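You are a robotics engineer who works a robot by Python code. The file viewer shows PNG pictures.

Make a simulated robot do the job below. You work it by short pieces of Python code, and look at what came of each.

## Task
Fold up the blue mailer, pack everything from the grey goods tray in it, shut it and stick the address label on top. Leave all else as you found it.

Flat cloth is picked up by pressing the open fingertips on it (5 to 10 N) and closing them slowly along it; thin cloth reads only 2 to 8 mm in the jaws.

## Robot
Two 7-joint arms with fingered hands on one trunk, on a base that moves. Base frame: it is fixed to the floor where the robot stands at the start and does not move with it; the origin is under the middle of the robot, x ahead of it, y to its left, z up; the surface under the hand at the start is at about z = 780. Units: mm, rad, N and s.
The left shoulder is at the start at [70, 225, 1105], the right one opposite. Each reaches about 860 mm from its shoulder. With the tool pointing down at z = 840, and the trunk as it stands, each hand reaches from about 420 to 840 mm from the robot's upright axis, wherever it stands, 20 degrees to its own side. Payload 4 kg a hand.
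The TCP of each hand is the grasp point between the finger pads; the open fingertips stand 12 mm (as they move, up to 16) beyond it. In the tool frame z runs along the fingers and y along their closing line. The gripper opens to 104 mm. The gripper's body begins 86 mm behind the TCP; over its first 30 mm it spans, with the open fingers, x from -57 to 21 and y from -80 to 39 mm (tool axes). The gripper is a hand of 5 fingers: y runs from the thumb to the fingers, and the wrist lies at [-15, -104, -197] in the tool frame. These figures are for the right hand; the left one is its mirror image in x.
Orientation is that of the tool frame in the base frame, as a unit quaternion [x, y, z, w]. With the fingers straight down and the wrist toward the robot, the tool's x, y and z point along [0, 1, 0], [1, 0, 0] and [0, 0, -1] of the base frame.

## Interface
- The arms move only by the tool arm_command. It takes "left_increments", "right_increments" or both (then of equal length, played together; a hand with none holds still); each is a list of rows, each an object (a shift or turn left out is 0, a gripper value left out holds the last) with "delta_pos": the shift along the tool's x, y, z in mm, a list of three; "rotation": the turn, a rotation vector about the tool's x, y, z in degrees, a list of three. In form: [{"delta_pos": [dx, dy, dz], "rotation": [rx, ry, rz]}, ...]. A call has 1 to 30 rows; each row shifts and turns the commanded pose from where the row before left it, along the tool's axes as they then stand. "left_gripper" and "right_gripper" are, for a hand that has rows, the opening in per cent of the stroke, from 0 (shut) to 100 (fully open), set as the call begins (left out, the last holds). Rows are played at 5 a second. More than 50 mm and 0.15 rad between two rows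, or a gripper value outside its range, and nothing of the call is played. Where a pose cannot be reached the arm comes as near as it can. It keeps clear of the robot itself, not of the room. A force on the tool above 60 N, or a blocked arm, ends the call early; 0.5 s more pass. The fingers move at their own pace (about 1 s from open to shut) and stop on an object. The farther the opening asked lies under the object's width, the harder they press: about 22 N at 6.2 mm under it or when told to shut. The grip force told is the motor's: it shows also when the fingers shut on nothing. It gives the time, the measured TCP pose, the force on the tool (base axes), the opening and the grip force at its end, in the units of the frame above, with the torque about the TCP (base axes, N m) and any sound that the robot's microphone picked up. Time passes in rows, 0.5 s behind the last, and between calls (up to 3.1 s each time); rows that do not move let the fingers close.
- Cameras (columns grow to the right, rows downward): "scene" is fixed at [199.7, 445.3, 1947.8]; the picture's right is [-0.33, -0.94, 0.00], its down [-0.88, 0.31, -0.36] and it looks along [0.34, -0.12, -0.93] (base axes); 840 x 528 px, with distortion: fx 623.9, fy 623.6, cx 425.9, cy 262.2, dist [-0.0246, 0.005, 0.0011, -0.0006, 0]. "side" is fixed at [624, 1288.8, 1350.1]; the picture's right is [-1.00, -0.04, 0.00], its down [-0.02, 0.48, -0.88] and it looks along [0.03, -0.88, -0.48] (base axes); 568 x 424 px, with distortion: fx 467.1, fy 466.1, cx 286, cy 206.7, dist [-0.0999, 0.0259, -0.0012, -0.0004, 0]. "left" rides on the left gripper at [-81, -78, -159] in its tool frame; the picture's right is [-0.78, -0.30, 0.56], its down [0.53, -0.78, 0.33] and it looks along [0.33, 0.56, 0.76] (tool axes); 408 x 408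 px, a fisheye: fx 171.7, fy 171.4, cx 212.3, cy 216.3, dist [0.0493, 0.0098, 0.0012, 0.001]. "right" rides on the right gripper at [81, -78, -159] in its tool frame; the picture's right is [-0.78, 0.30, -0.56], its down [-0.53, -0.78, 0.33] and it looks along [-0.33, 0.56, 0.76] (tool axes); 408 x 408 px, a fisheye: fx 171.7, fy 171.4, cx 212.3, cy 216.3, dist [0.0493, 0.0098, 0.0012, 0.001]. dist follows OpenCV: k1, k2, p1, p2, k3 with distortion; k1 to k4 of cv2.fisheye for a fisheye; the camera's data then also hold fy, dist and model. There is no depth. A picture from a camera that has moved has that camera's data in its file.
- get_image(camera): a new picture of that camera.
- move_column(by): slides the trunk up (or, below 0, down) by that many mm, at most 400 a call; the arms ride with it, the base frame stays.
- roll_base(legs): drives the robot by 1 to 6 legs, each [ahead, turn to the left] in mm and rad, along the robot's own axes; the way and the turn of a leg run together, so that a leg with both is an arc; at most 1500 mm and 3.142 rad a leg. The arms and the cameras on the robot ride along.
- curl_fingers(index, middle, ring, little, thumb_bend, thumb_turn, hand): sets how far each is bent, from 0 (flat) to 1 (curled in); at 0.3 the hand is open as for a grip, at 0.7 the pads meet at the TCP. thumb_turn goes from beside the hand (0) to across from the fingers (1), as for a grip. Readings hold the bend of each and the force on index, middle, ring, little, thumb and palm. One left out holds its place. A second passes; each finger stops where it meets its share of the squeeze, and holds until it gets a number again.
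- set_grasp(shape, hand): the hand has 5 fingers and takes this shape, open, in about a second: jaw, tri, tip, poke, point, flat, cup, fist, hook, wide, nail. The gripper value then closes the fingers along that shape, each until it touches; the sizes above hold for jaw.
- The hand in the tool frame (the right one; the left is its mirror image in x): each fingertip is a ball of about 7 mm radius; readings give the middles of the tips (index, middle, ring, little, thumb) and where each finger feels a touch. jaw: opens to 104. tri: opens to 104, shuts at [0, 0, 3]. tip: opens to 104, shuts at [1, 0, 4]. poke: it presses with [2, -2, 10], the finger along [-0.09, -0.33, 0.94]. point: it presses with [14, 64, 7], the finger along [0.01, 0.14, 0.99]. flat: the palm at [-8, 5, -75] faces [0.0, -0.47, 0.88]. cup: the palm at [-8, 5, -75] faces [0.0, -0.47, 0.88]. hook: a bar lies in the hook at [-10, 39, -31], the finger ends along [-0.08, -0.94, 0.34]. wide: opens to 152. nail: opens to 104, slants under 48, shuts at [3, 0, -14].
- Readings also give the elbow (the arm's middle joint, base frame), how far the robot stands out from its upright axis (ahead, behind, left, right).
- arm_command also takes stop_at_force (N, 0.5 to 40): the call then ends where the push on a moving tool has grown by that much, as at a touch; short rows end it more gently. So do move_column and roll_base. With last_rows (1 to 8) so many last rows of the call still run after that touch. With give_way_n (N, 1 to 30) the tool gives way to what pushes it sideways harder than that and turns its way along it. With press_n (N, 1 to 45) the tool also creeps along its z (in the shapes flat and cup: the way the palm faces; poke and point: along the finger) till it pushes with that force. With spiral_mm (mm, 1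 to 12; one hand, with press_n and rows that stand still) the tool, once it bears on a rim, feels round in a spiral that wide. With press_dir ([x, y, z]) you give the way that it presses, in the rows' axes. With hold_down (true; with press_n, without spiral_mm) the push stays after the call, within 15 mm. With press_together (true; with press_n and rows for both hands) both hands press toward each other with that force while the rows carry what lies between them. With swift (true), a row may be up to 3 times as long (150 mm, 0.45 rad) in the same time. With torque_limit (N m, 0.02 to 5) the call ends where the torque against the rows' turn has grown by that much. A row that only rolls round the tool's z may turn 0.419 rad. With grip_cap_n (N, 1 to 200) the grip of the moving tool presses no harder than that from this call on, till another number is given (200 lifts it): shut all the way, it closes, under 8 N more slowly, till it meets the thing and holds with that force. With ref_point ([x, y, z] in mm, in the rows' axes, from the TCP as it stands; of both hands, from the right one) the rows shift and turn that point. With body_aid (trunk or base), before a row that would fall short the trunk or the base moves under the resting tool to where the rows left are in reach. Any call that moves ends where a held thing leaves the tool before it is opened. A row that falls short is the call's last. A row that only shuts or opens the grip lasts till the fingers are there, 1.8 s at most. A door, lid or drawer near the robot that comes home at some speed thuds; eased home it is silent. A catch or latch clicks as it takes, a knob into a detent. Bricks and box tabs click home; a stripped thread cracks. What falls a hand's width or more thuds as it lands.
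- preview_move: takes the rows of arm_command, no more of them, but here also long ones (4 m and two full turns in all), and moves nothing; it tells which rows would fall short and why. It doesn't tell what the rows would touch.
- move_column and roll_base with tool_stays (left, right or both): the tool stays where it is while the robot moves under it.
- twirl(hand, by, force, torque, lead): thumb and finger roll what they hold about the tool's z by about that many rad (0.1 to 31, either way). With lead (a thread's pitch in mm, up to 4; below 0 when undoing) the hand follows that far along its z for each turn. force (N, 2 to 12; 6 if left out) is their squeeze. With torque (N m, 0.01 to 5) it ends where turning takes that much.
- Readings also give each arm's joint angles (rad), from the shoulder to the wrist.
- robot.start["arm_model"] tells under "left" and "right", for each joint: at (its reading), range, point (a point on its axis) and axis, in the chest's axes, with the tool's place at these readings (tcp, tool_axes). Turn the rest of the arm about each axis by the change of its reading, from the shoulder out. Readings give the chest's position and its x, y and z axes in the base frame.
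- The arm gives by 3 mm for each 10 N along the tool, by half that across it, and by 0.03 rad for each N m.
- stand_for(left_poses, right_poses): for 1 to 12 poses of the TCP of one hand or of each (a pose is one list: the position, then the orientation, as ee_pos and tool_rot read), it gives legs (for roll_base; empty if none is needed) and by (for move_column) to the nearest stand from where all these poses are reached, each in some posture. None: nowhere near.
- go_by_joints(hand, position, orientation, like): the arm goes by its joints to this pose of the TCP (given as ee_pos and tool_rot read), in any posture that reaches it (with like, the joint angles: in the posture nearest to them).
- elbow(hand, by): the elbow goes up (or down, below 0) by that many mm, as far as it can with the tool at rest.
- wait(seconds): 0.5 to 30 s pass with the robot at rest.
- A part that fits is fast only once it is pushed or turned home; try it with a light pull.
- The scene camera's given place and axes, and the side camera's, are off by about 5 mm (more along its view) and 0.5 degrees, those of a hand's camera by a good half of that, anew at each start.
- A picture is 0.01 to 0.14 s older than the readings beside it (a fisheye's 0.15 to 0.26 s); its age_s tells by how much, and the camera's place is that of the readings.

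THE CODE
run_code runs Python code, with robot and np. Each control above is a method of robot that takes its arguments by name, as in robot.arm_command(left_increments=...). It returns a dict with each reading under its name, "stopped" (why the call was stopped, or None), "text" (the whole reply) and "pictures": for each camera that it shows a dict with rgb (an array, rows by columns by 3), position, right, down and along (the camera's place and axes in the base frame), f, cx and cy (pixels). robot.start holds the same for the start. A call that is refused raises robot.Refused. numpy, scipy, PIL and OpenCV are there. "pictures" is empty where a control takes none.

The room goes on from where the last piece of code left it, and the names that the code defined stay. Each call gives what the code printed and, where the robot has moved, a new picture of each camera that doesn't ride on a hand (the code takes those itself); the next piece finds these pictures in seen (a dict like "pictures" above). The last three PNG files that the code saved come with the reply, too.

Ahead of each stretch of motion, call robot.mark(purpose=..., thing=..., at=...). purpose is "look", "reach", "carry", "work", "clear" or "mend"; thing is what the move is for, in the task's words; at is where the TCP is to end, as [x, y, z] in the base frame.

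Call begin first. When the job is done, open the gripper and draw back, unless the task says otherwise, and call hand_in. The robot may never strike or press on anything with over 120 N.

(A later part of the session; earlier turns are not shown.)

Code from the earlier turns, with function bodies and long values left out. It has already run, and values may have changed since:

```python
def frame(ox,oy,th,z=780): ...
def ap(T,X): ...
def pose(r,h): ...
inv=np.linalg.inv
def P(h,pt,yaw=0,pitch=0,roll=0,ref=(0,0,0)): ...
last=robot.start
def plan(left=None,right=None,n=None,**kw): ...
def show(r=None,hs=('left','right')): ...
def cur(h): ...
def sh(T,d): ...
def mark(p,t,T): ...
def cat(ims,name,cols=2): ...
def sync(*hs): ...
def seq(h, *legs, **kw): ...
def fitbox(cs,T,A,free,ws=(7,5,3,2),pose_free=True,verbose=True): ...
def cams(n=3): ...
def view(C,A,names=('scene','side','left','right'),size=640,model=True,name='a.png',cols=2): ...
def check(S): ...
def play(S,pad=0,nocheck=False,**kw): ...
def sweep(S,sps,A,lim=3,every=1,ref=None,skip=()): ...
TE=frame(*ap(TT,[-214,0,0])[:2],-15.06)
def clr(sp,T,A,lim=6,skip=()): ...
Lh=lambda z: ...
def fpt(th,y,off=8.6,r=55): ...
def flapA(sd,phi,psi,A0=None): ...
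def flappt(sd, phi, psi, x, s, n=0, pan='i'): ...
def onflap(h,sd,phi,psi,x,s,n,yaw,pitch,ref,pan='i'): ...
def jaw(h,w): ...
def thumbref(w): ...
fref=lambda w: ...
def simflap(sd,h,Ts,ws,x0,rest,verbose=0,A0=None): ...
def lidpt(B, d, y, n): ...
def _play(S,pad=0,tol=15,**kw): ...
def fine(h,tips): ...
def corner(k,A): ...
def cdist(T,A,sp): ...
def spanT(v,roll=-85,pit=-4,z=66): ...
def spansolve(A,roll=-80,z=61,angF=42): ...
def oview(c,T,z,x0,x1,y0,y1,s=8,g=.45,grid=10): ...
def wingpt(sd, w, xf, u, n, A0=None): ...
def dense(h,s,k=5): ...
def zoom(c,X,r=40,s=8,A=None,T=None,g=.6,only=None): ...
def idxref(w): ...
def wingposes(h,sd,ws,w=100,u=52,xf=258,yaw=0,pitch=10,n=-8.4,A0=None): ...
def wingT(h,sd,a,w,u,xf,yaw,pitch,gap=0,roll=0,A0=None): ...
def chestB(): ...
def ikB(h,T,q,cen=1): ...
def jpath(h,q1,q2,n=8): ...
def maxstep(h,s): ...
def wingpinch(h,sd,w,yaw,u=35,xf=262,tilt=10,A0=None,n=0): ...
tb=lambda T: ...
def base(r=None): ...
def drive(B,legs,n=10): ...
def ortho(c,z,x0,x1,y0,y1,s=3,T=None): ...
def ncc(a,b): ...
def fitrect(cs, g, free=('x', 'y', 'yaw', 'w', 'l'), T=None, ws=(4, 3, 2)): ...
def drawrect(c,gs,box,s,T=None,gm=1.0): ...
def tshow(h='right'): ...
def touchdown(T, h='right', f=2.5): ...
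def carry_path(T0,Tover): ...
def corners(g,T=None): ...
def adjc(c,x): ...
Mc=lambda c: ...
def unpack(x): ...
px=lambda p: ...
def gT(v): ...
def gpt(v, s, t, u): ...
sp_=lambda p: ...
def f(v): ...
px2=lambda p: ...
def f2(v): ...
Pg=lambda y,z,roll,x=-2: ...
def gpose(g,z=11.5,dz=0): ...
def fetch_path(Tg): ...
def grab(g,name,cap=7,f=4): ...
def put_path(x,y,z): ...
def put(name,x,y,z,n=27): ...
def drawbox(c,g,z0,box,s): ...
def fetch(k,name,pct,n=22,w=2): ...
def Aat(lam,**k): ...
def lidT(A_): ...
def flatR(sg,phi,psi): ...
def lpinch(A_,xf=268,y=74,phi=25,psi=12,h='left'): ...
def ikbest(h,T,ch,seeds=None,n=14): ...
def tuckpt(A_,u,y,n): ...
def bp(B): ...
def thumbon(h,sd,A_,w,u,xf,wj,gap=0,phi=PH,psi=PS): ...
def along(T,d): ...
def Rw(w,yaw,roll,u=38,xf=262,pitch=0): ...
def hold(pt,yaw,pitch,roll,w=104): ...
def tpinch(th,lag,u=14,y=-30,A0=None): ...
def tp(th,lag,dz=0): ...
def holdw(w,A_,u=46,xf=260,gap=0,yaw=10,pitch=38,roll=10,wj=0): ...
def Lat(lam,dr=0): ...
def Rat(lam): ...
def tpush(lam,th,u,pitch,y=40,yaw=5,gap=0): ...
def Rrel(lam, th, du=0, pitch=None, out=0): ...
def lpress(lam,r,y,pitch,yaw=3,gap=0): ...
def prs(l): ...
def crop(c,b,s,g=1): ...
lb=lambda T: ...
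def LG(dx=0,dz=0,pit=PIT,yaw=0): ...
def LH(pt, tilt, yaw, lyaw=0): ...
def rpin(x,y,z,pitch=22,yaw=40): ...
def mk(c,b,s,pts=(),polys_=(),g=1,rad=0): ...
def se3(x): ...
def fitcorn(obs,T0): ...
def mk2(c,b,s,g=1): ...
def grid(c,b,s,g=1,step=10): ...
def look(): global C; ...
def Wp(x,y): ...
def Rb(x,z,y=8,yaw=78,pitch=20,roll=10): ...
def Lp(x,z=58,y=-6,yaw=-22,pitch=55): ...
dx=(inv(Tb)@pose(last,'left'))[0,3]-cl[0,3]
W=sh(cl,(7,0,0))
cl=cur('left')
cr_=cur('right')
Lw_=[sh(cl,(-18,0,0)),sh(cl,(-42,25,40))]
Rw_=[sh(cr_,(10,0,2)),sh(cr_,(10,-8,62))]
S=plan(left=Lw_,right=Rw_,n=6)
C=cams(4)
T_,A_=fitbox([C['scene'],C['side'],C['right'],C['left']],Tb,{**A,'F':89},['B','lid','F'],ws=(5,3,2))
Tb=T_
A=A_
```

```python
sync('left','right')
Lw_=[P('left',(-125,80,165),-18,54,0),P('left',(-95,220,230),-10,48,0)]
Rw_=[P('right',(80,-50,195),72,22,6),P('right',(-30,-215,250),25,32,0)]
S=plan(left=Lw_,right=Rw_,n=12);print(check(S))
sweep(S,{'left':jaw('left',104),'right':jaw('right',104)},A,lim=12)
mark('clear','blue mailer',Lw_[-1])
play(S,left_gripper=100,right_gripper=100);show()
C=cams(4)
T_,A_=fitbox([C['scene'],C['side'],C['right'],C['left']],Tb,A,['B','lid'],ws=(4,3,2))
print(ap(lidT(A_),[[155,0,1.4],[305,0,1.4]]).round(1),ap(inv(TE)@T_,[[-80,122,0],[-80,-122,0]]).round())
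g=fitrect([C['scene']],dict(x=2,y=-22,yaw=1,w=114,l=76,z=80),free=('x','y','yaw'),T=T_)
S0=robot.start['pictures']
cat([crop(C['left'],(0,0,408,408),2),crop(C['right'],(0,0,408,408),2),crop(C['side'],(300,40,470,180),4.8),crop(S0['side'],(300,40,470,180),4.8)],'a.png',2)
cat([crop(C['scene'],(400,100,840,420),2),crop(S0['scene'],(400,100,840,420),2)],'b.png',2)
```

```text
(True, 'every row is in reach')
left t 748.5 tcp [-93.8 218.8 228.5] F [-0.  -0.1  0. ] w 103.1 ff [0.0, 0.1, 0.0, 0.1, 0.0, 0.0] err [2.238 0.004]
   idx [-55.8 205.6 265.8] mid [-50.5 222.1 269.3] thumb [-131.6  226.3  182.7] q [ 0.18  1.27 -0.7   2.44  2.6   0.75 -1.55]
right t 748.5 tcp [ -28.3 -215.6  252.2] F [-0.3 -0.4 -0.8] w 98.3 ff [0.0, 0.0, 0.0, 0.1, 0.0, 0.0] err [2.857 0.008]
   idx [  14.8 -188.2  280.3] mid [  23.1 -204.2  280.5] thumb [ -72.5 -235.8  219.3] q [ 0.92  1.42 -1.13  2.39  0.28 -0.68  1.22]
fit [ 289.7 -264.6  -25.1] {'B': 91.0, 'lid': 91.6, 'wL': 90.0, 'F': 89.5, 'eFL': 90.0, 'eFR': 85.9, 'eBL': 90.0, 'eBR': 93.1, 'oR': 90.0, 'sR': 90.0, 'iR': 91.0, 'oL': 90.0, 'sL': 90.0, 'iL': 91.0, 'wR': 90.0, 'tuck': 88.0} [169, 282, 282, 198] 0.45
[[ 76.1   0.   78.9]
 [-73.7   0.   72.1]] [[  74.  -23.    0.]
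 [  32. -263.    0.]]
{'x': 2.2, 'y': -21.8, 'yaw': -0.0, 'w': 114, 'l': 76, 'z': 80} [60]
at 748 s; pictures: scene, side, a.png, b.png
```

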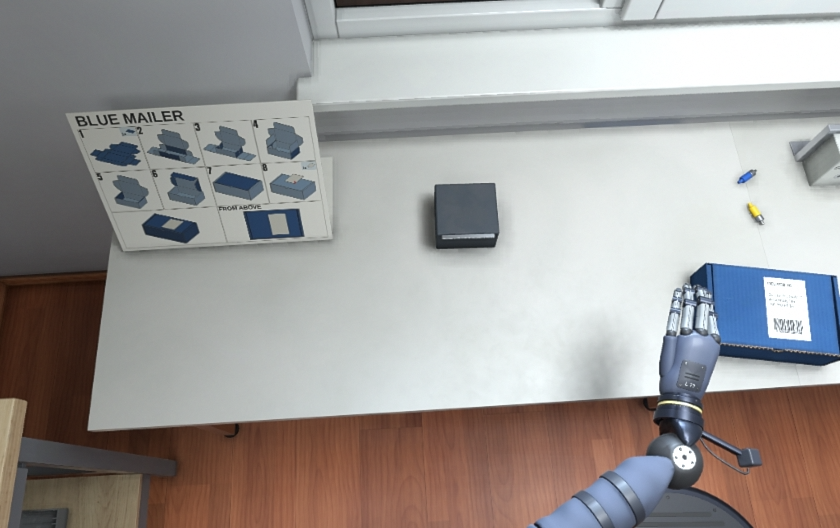

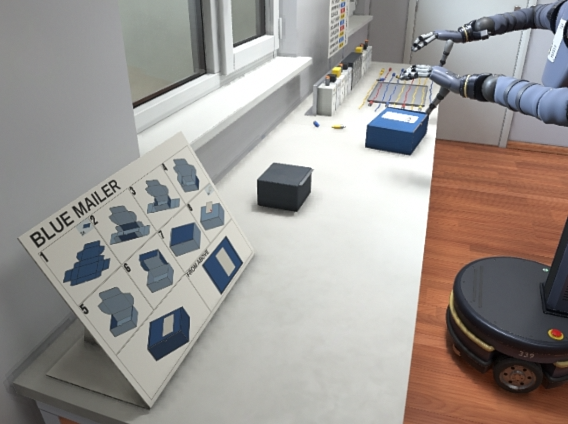

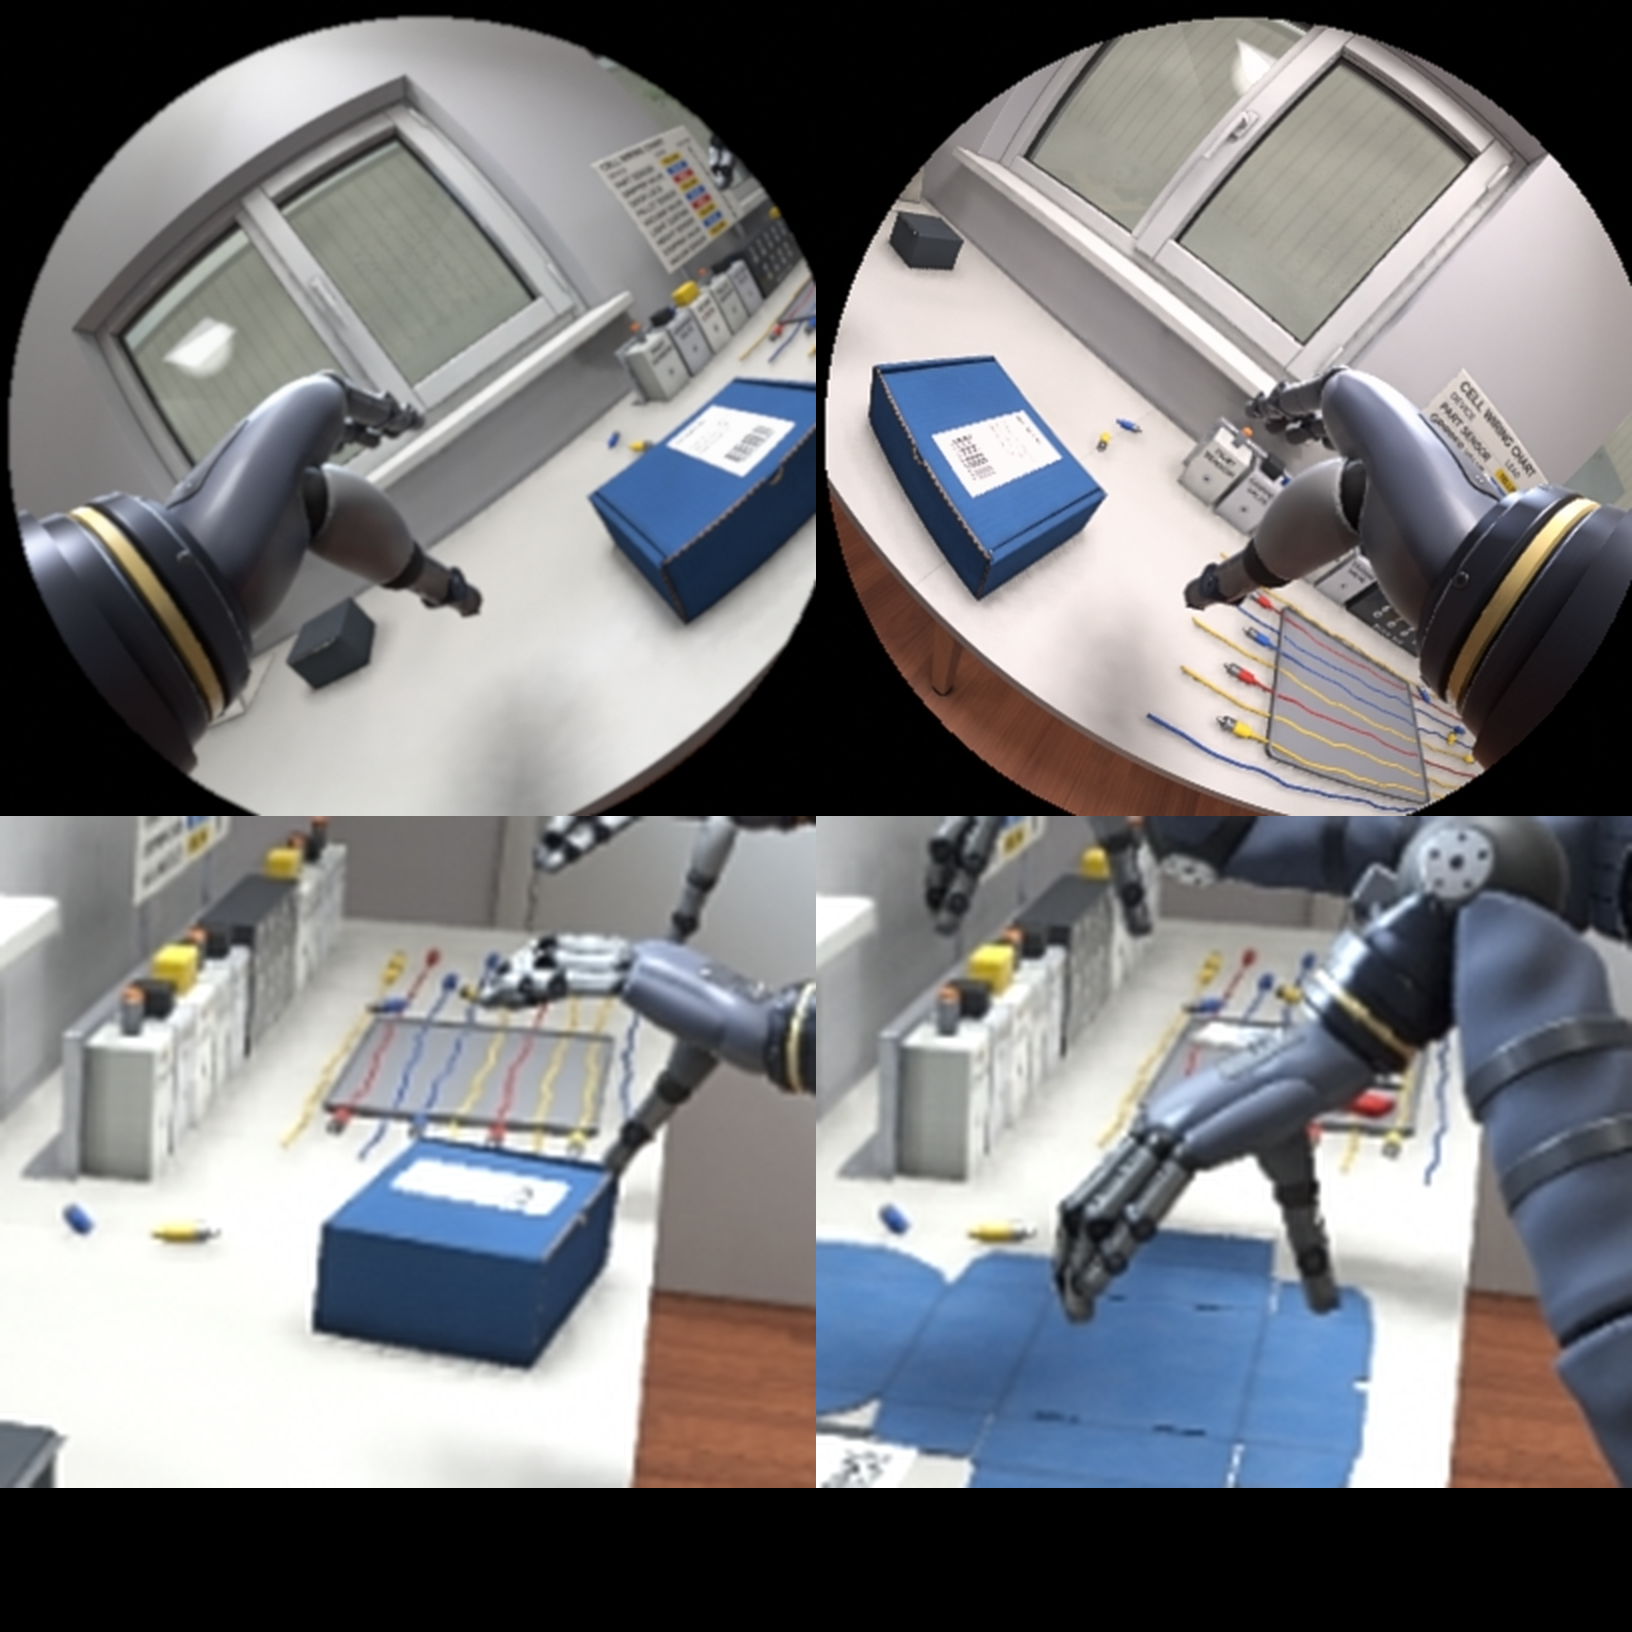

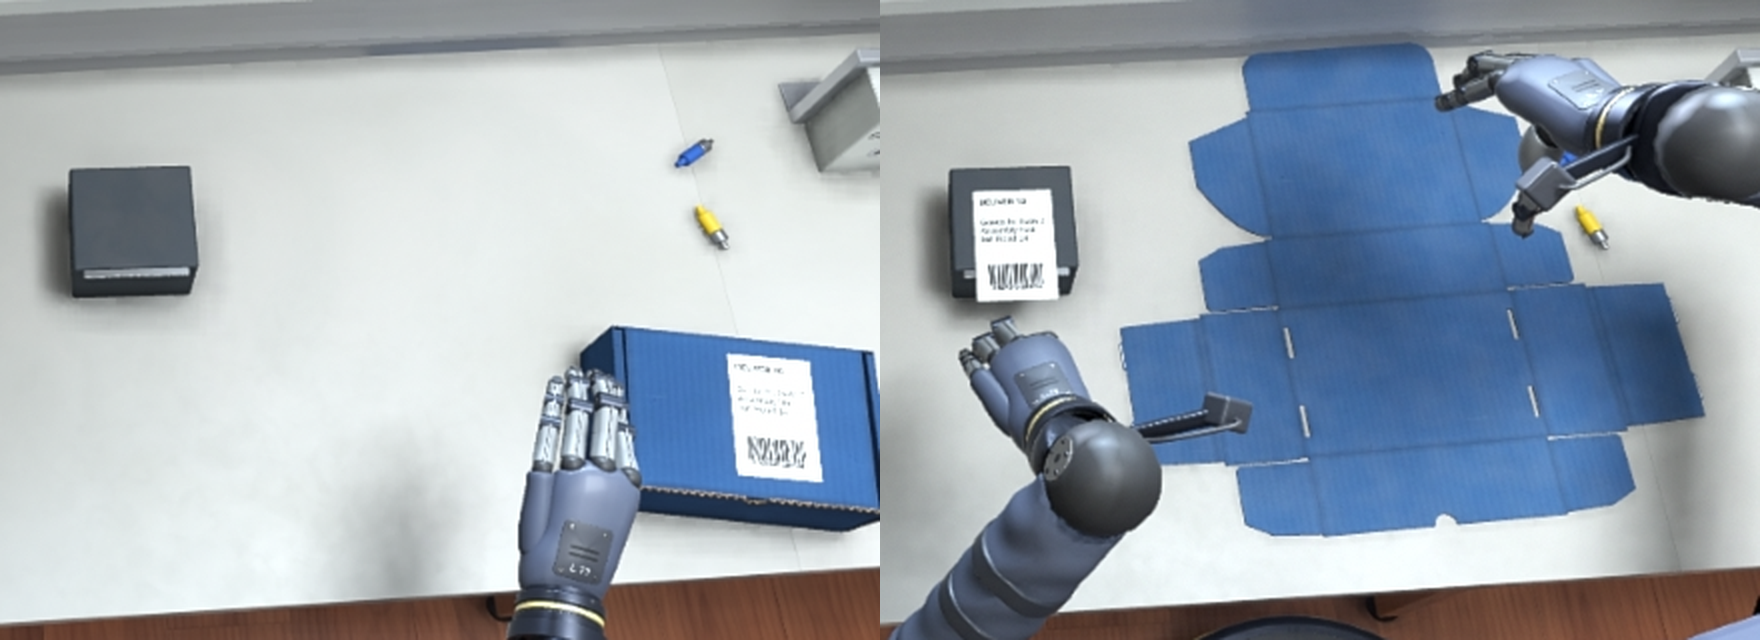

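Request:
hand_in()

```text
Handed in.
```

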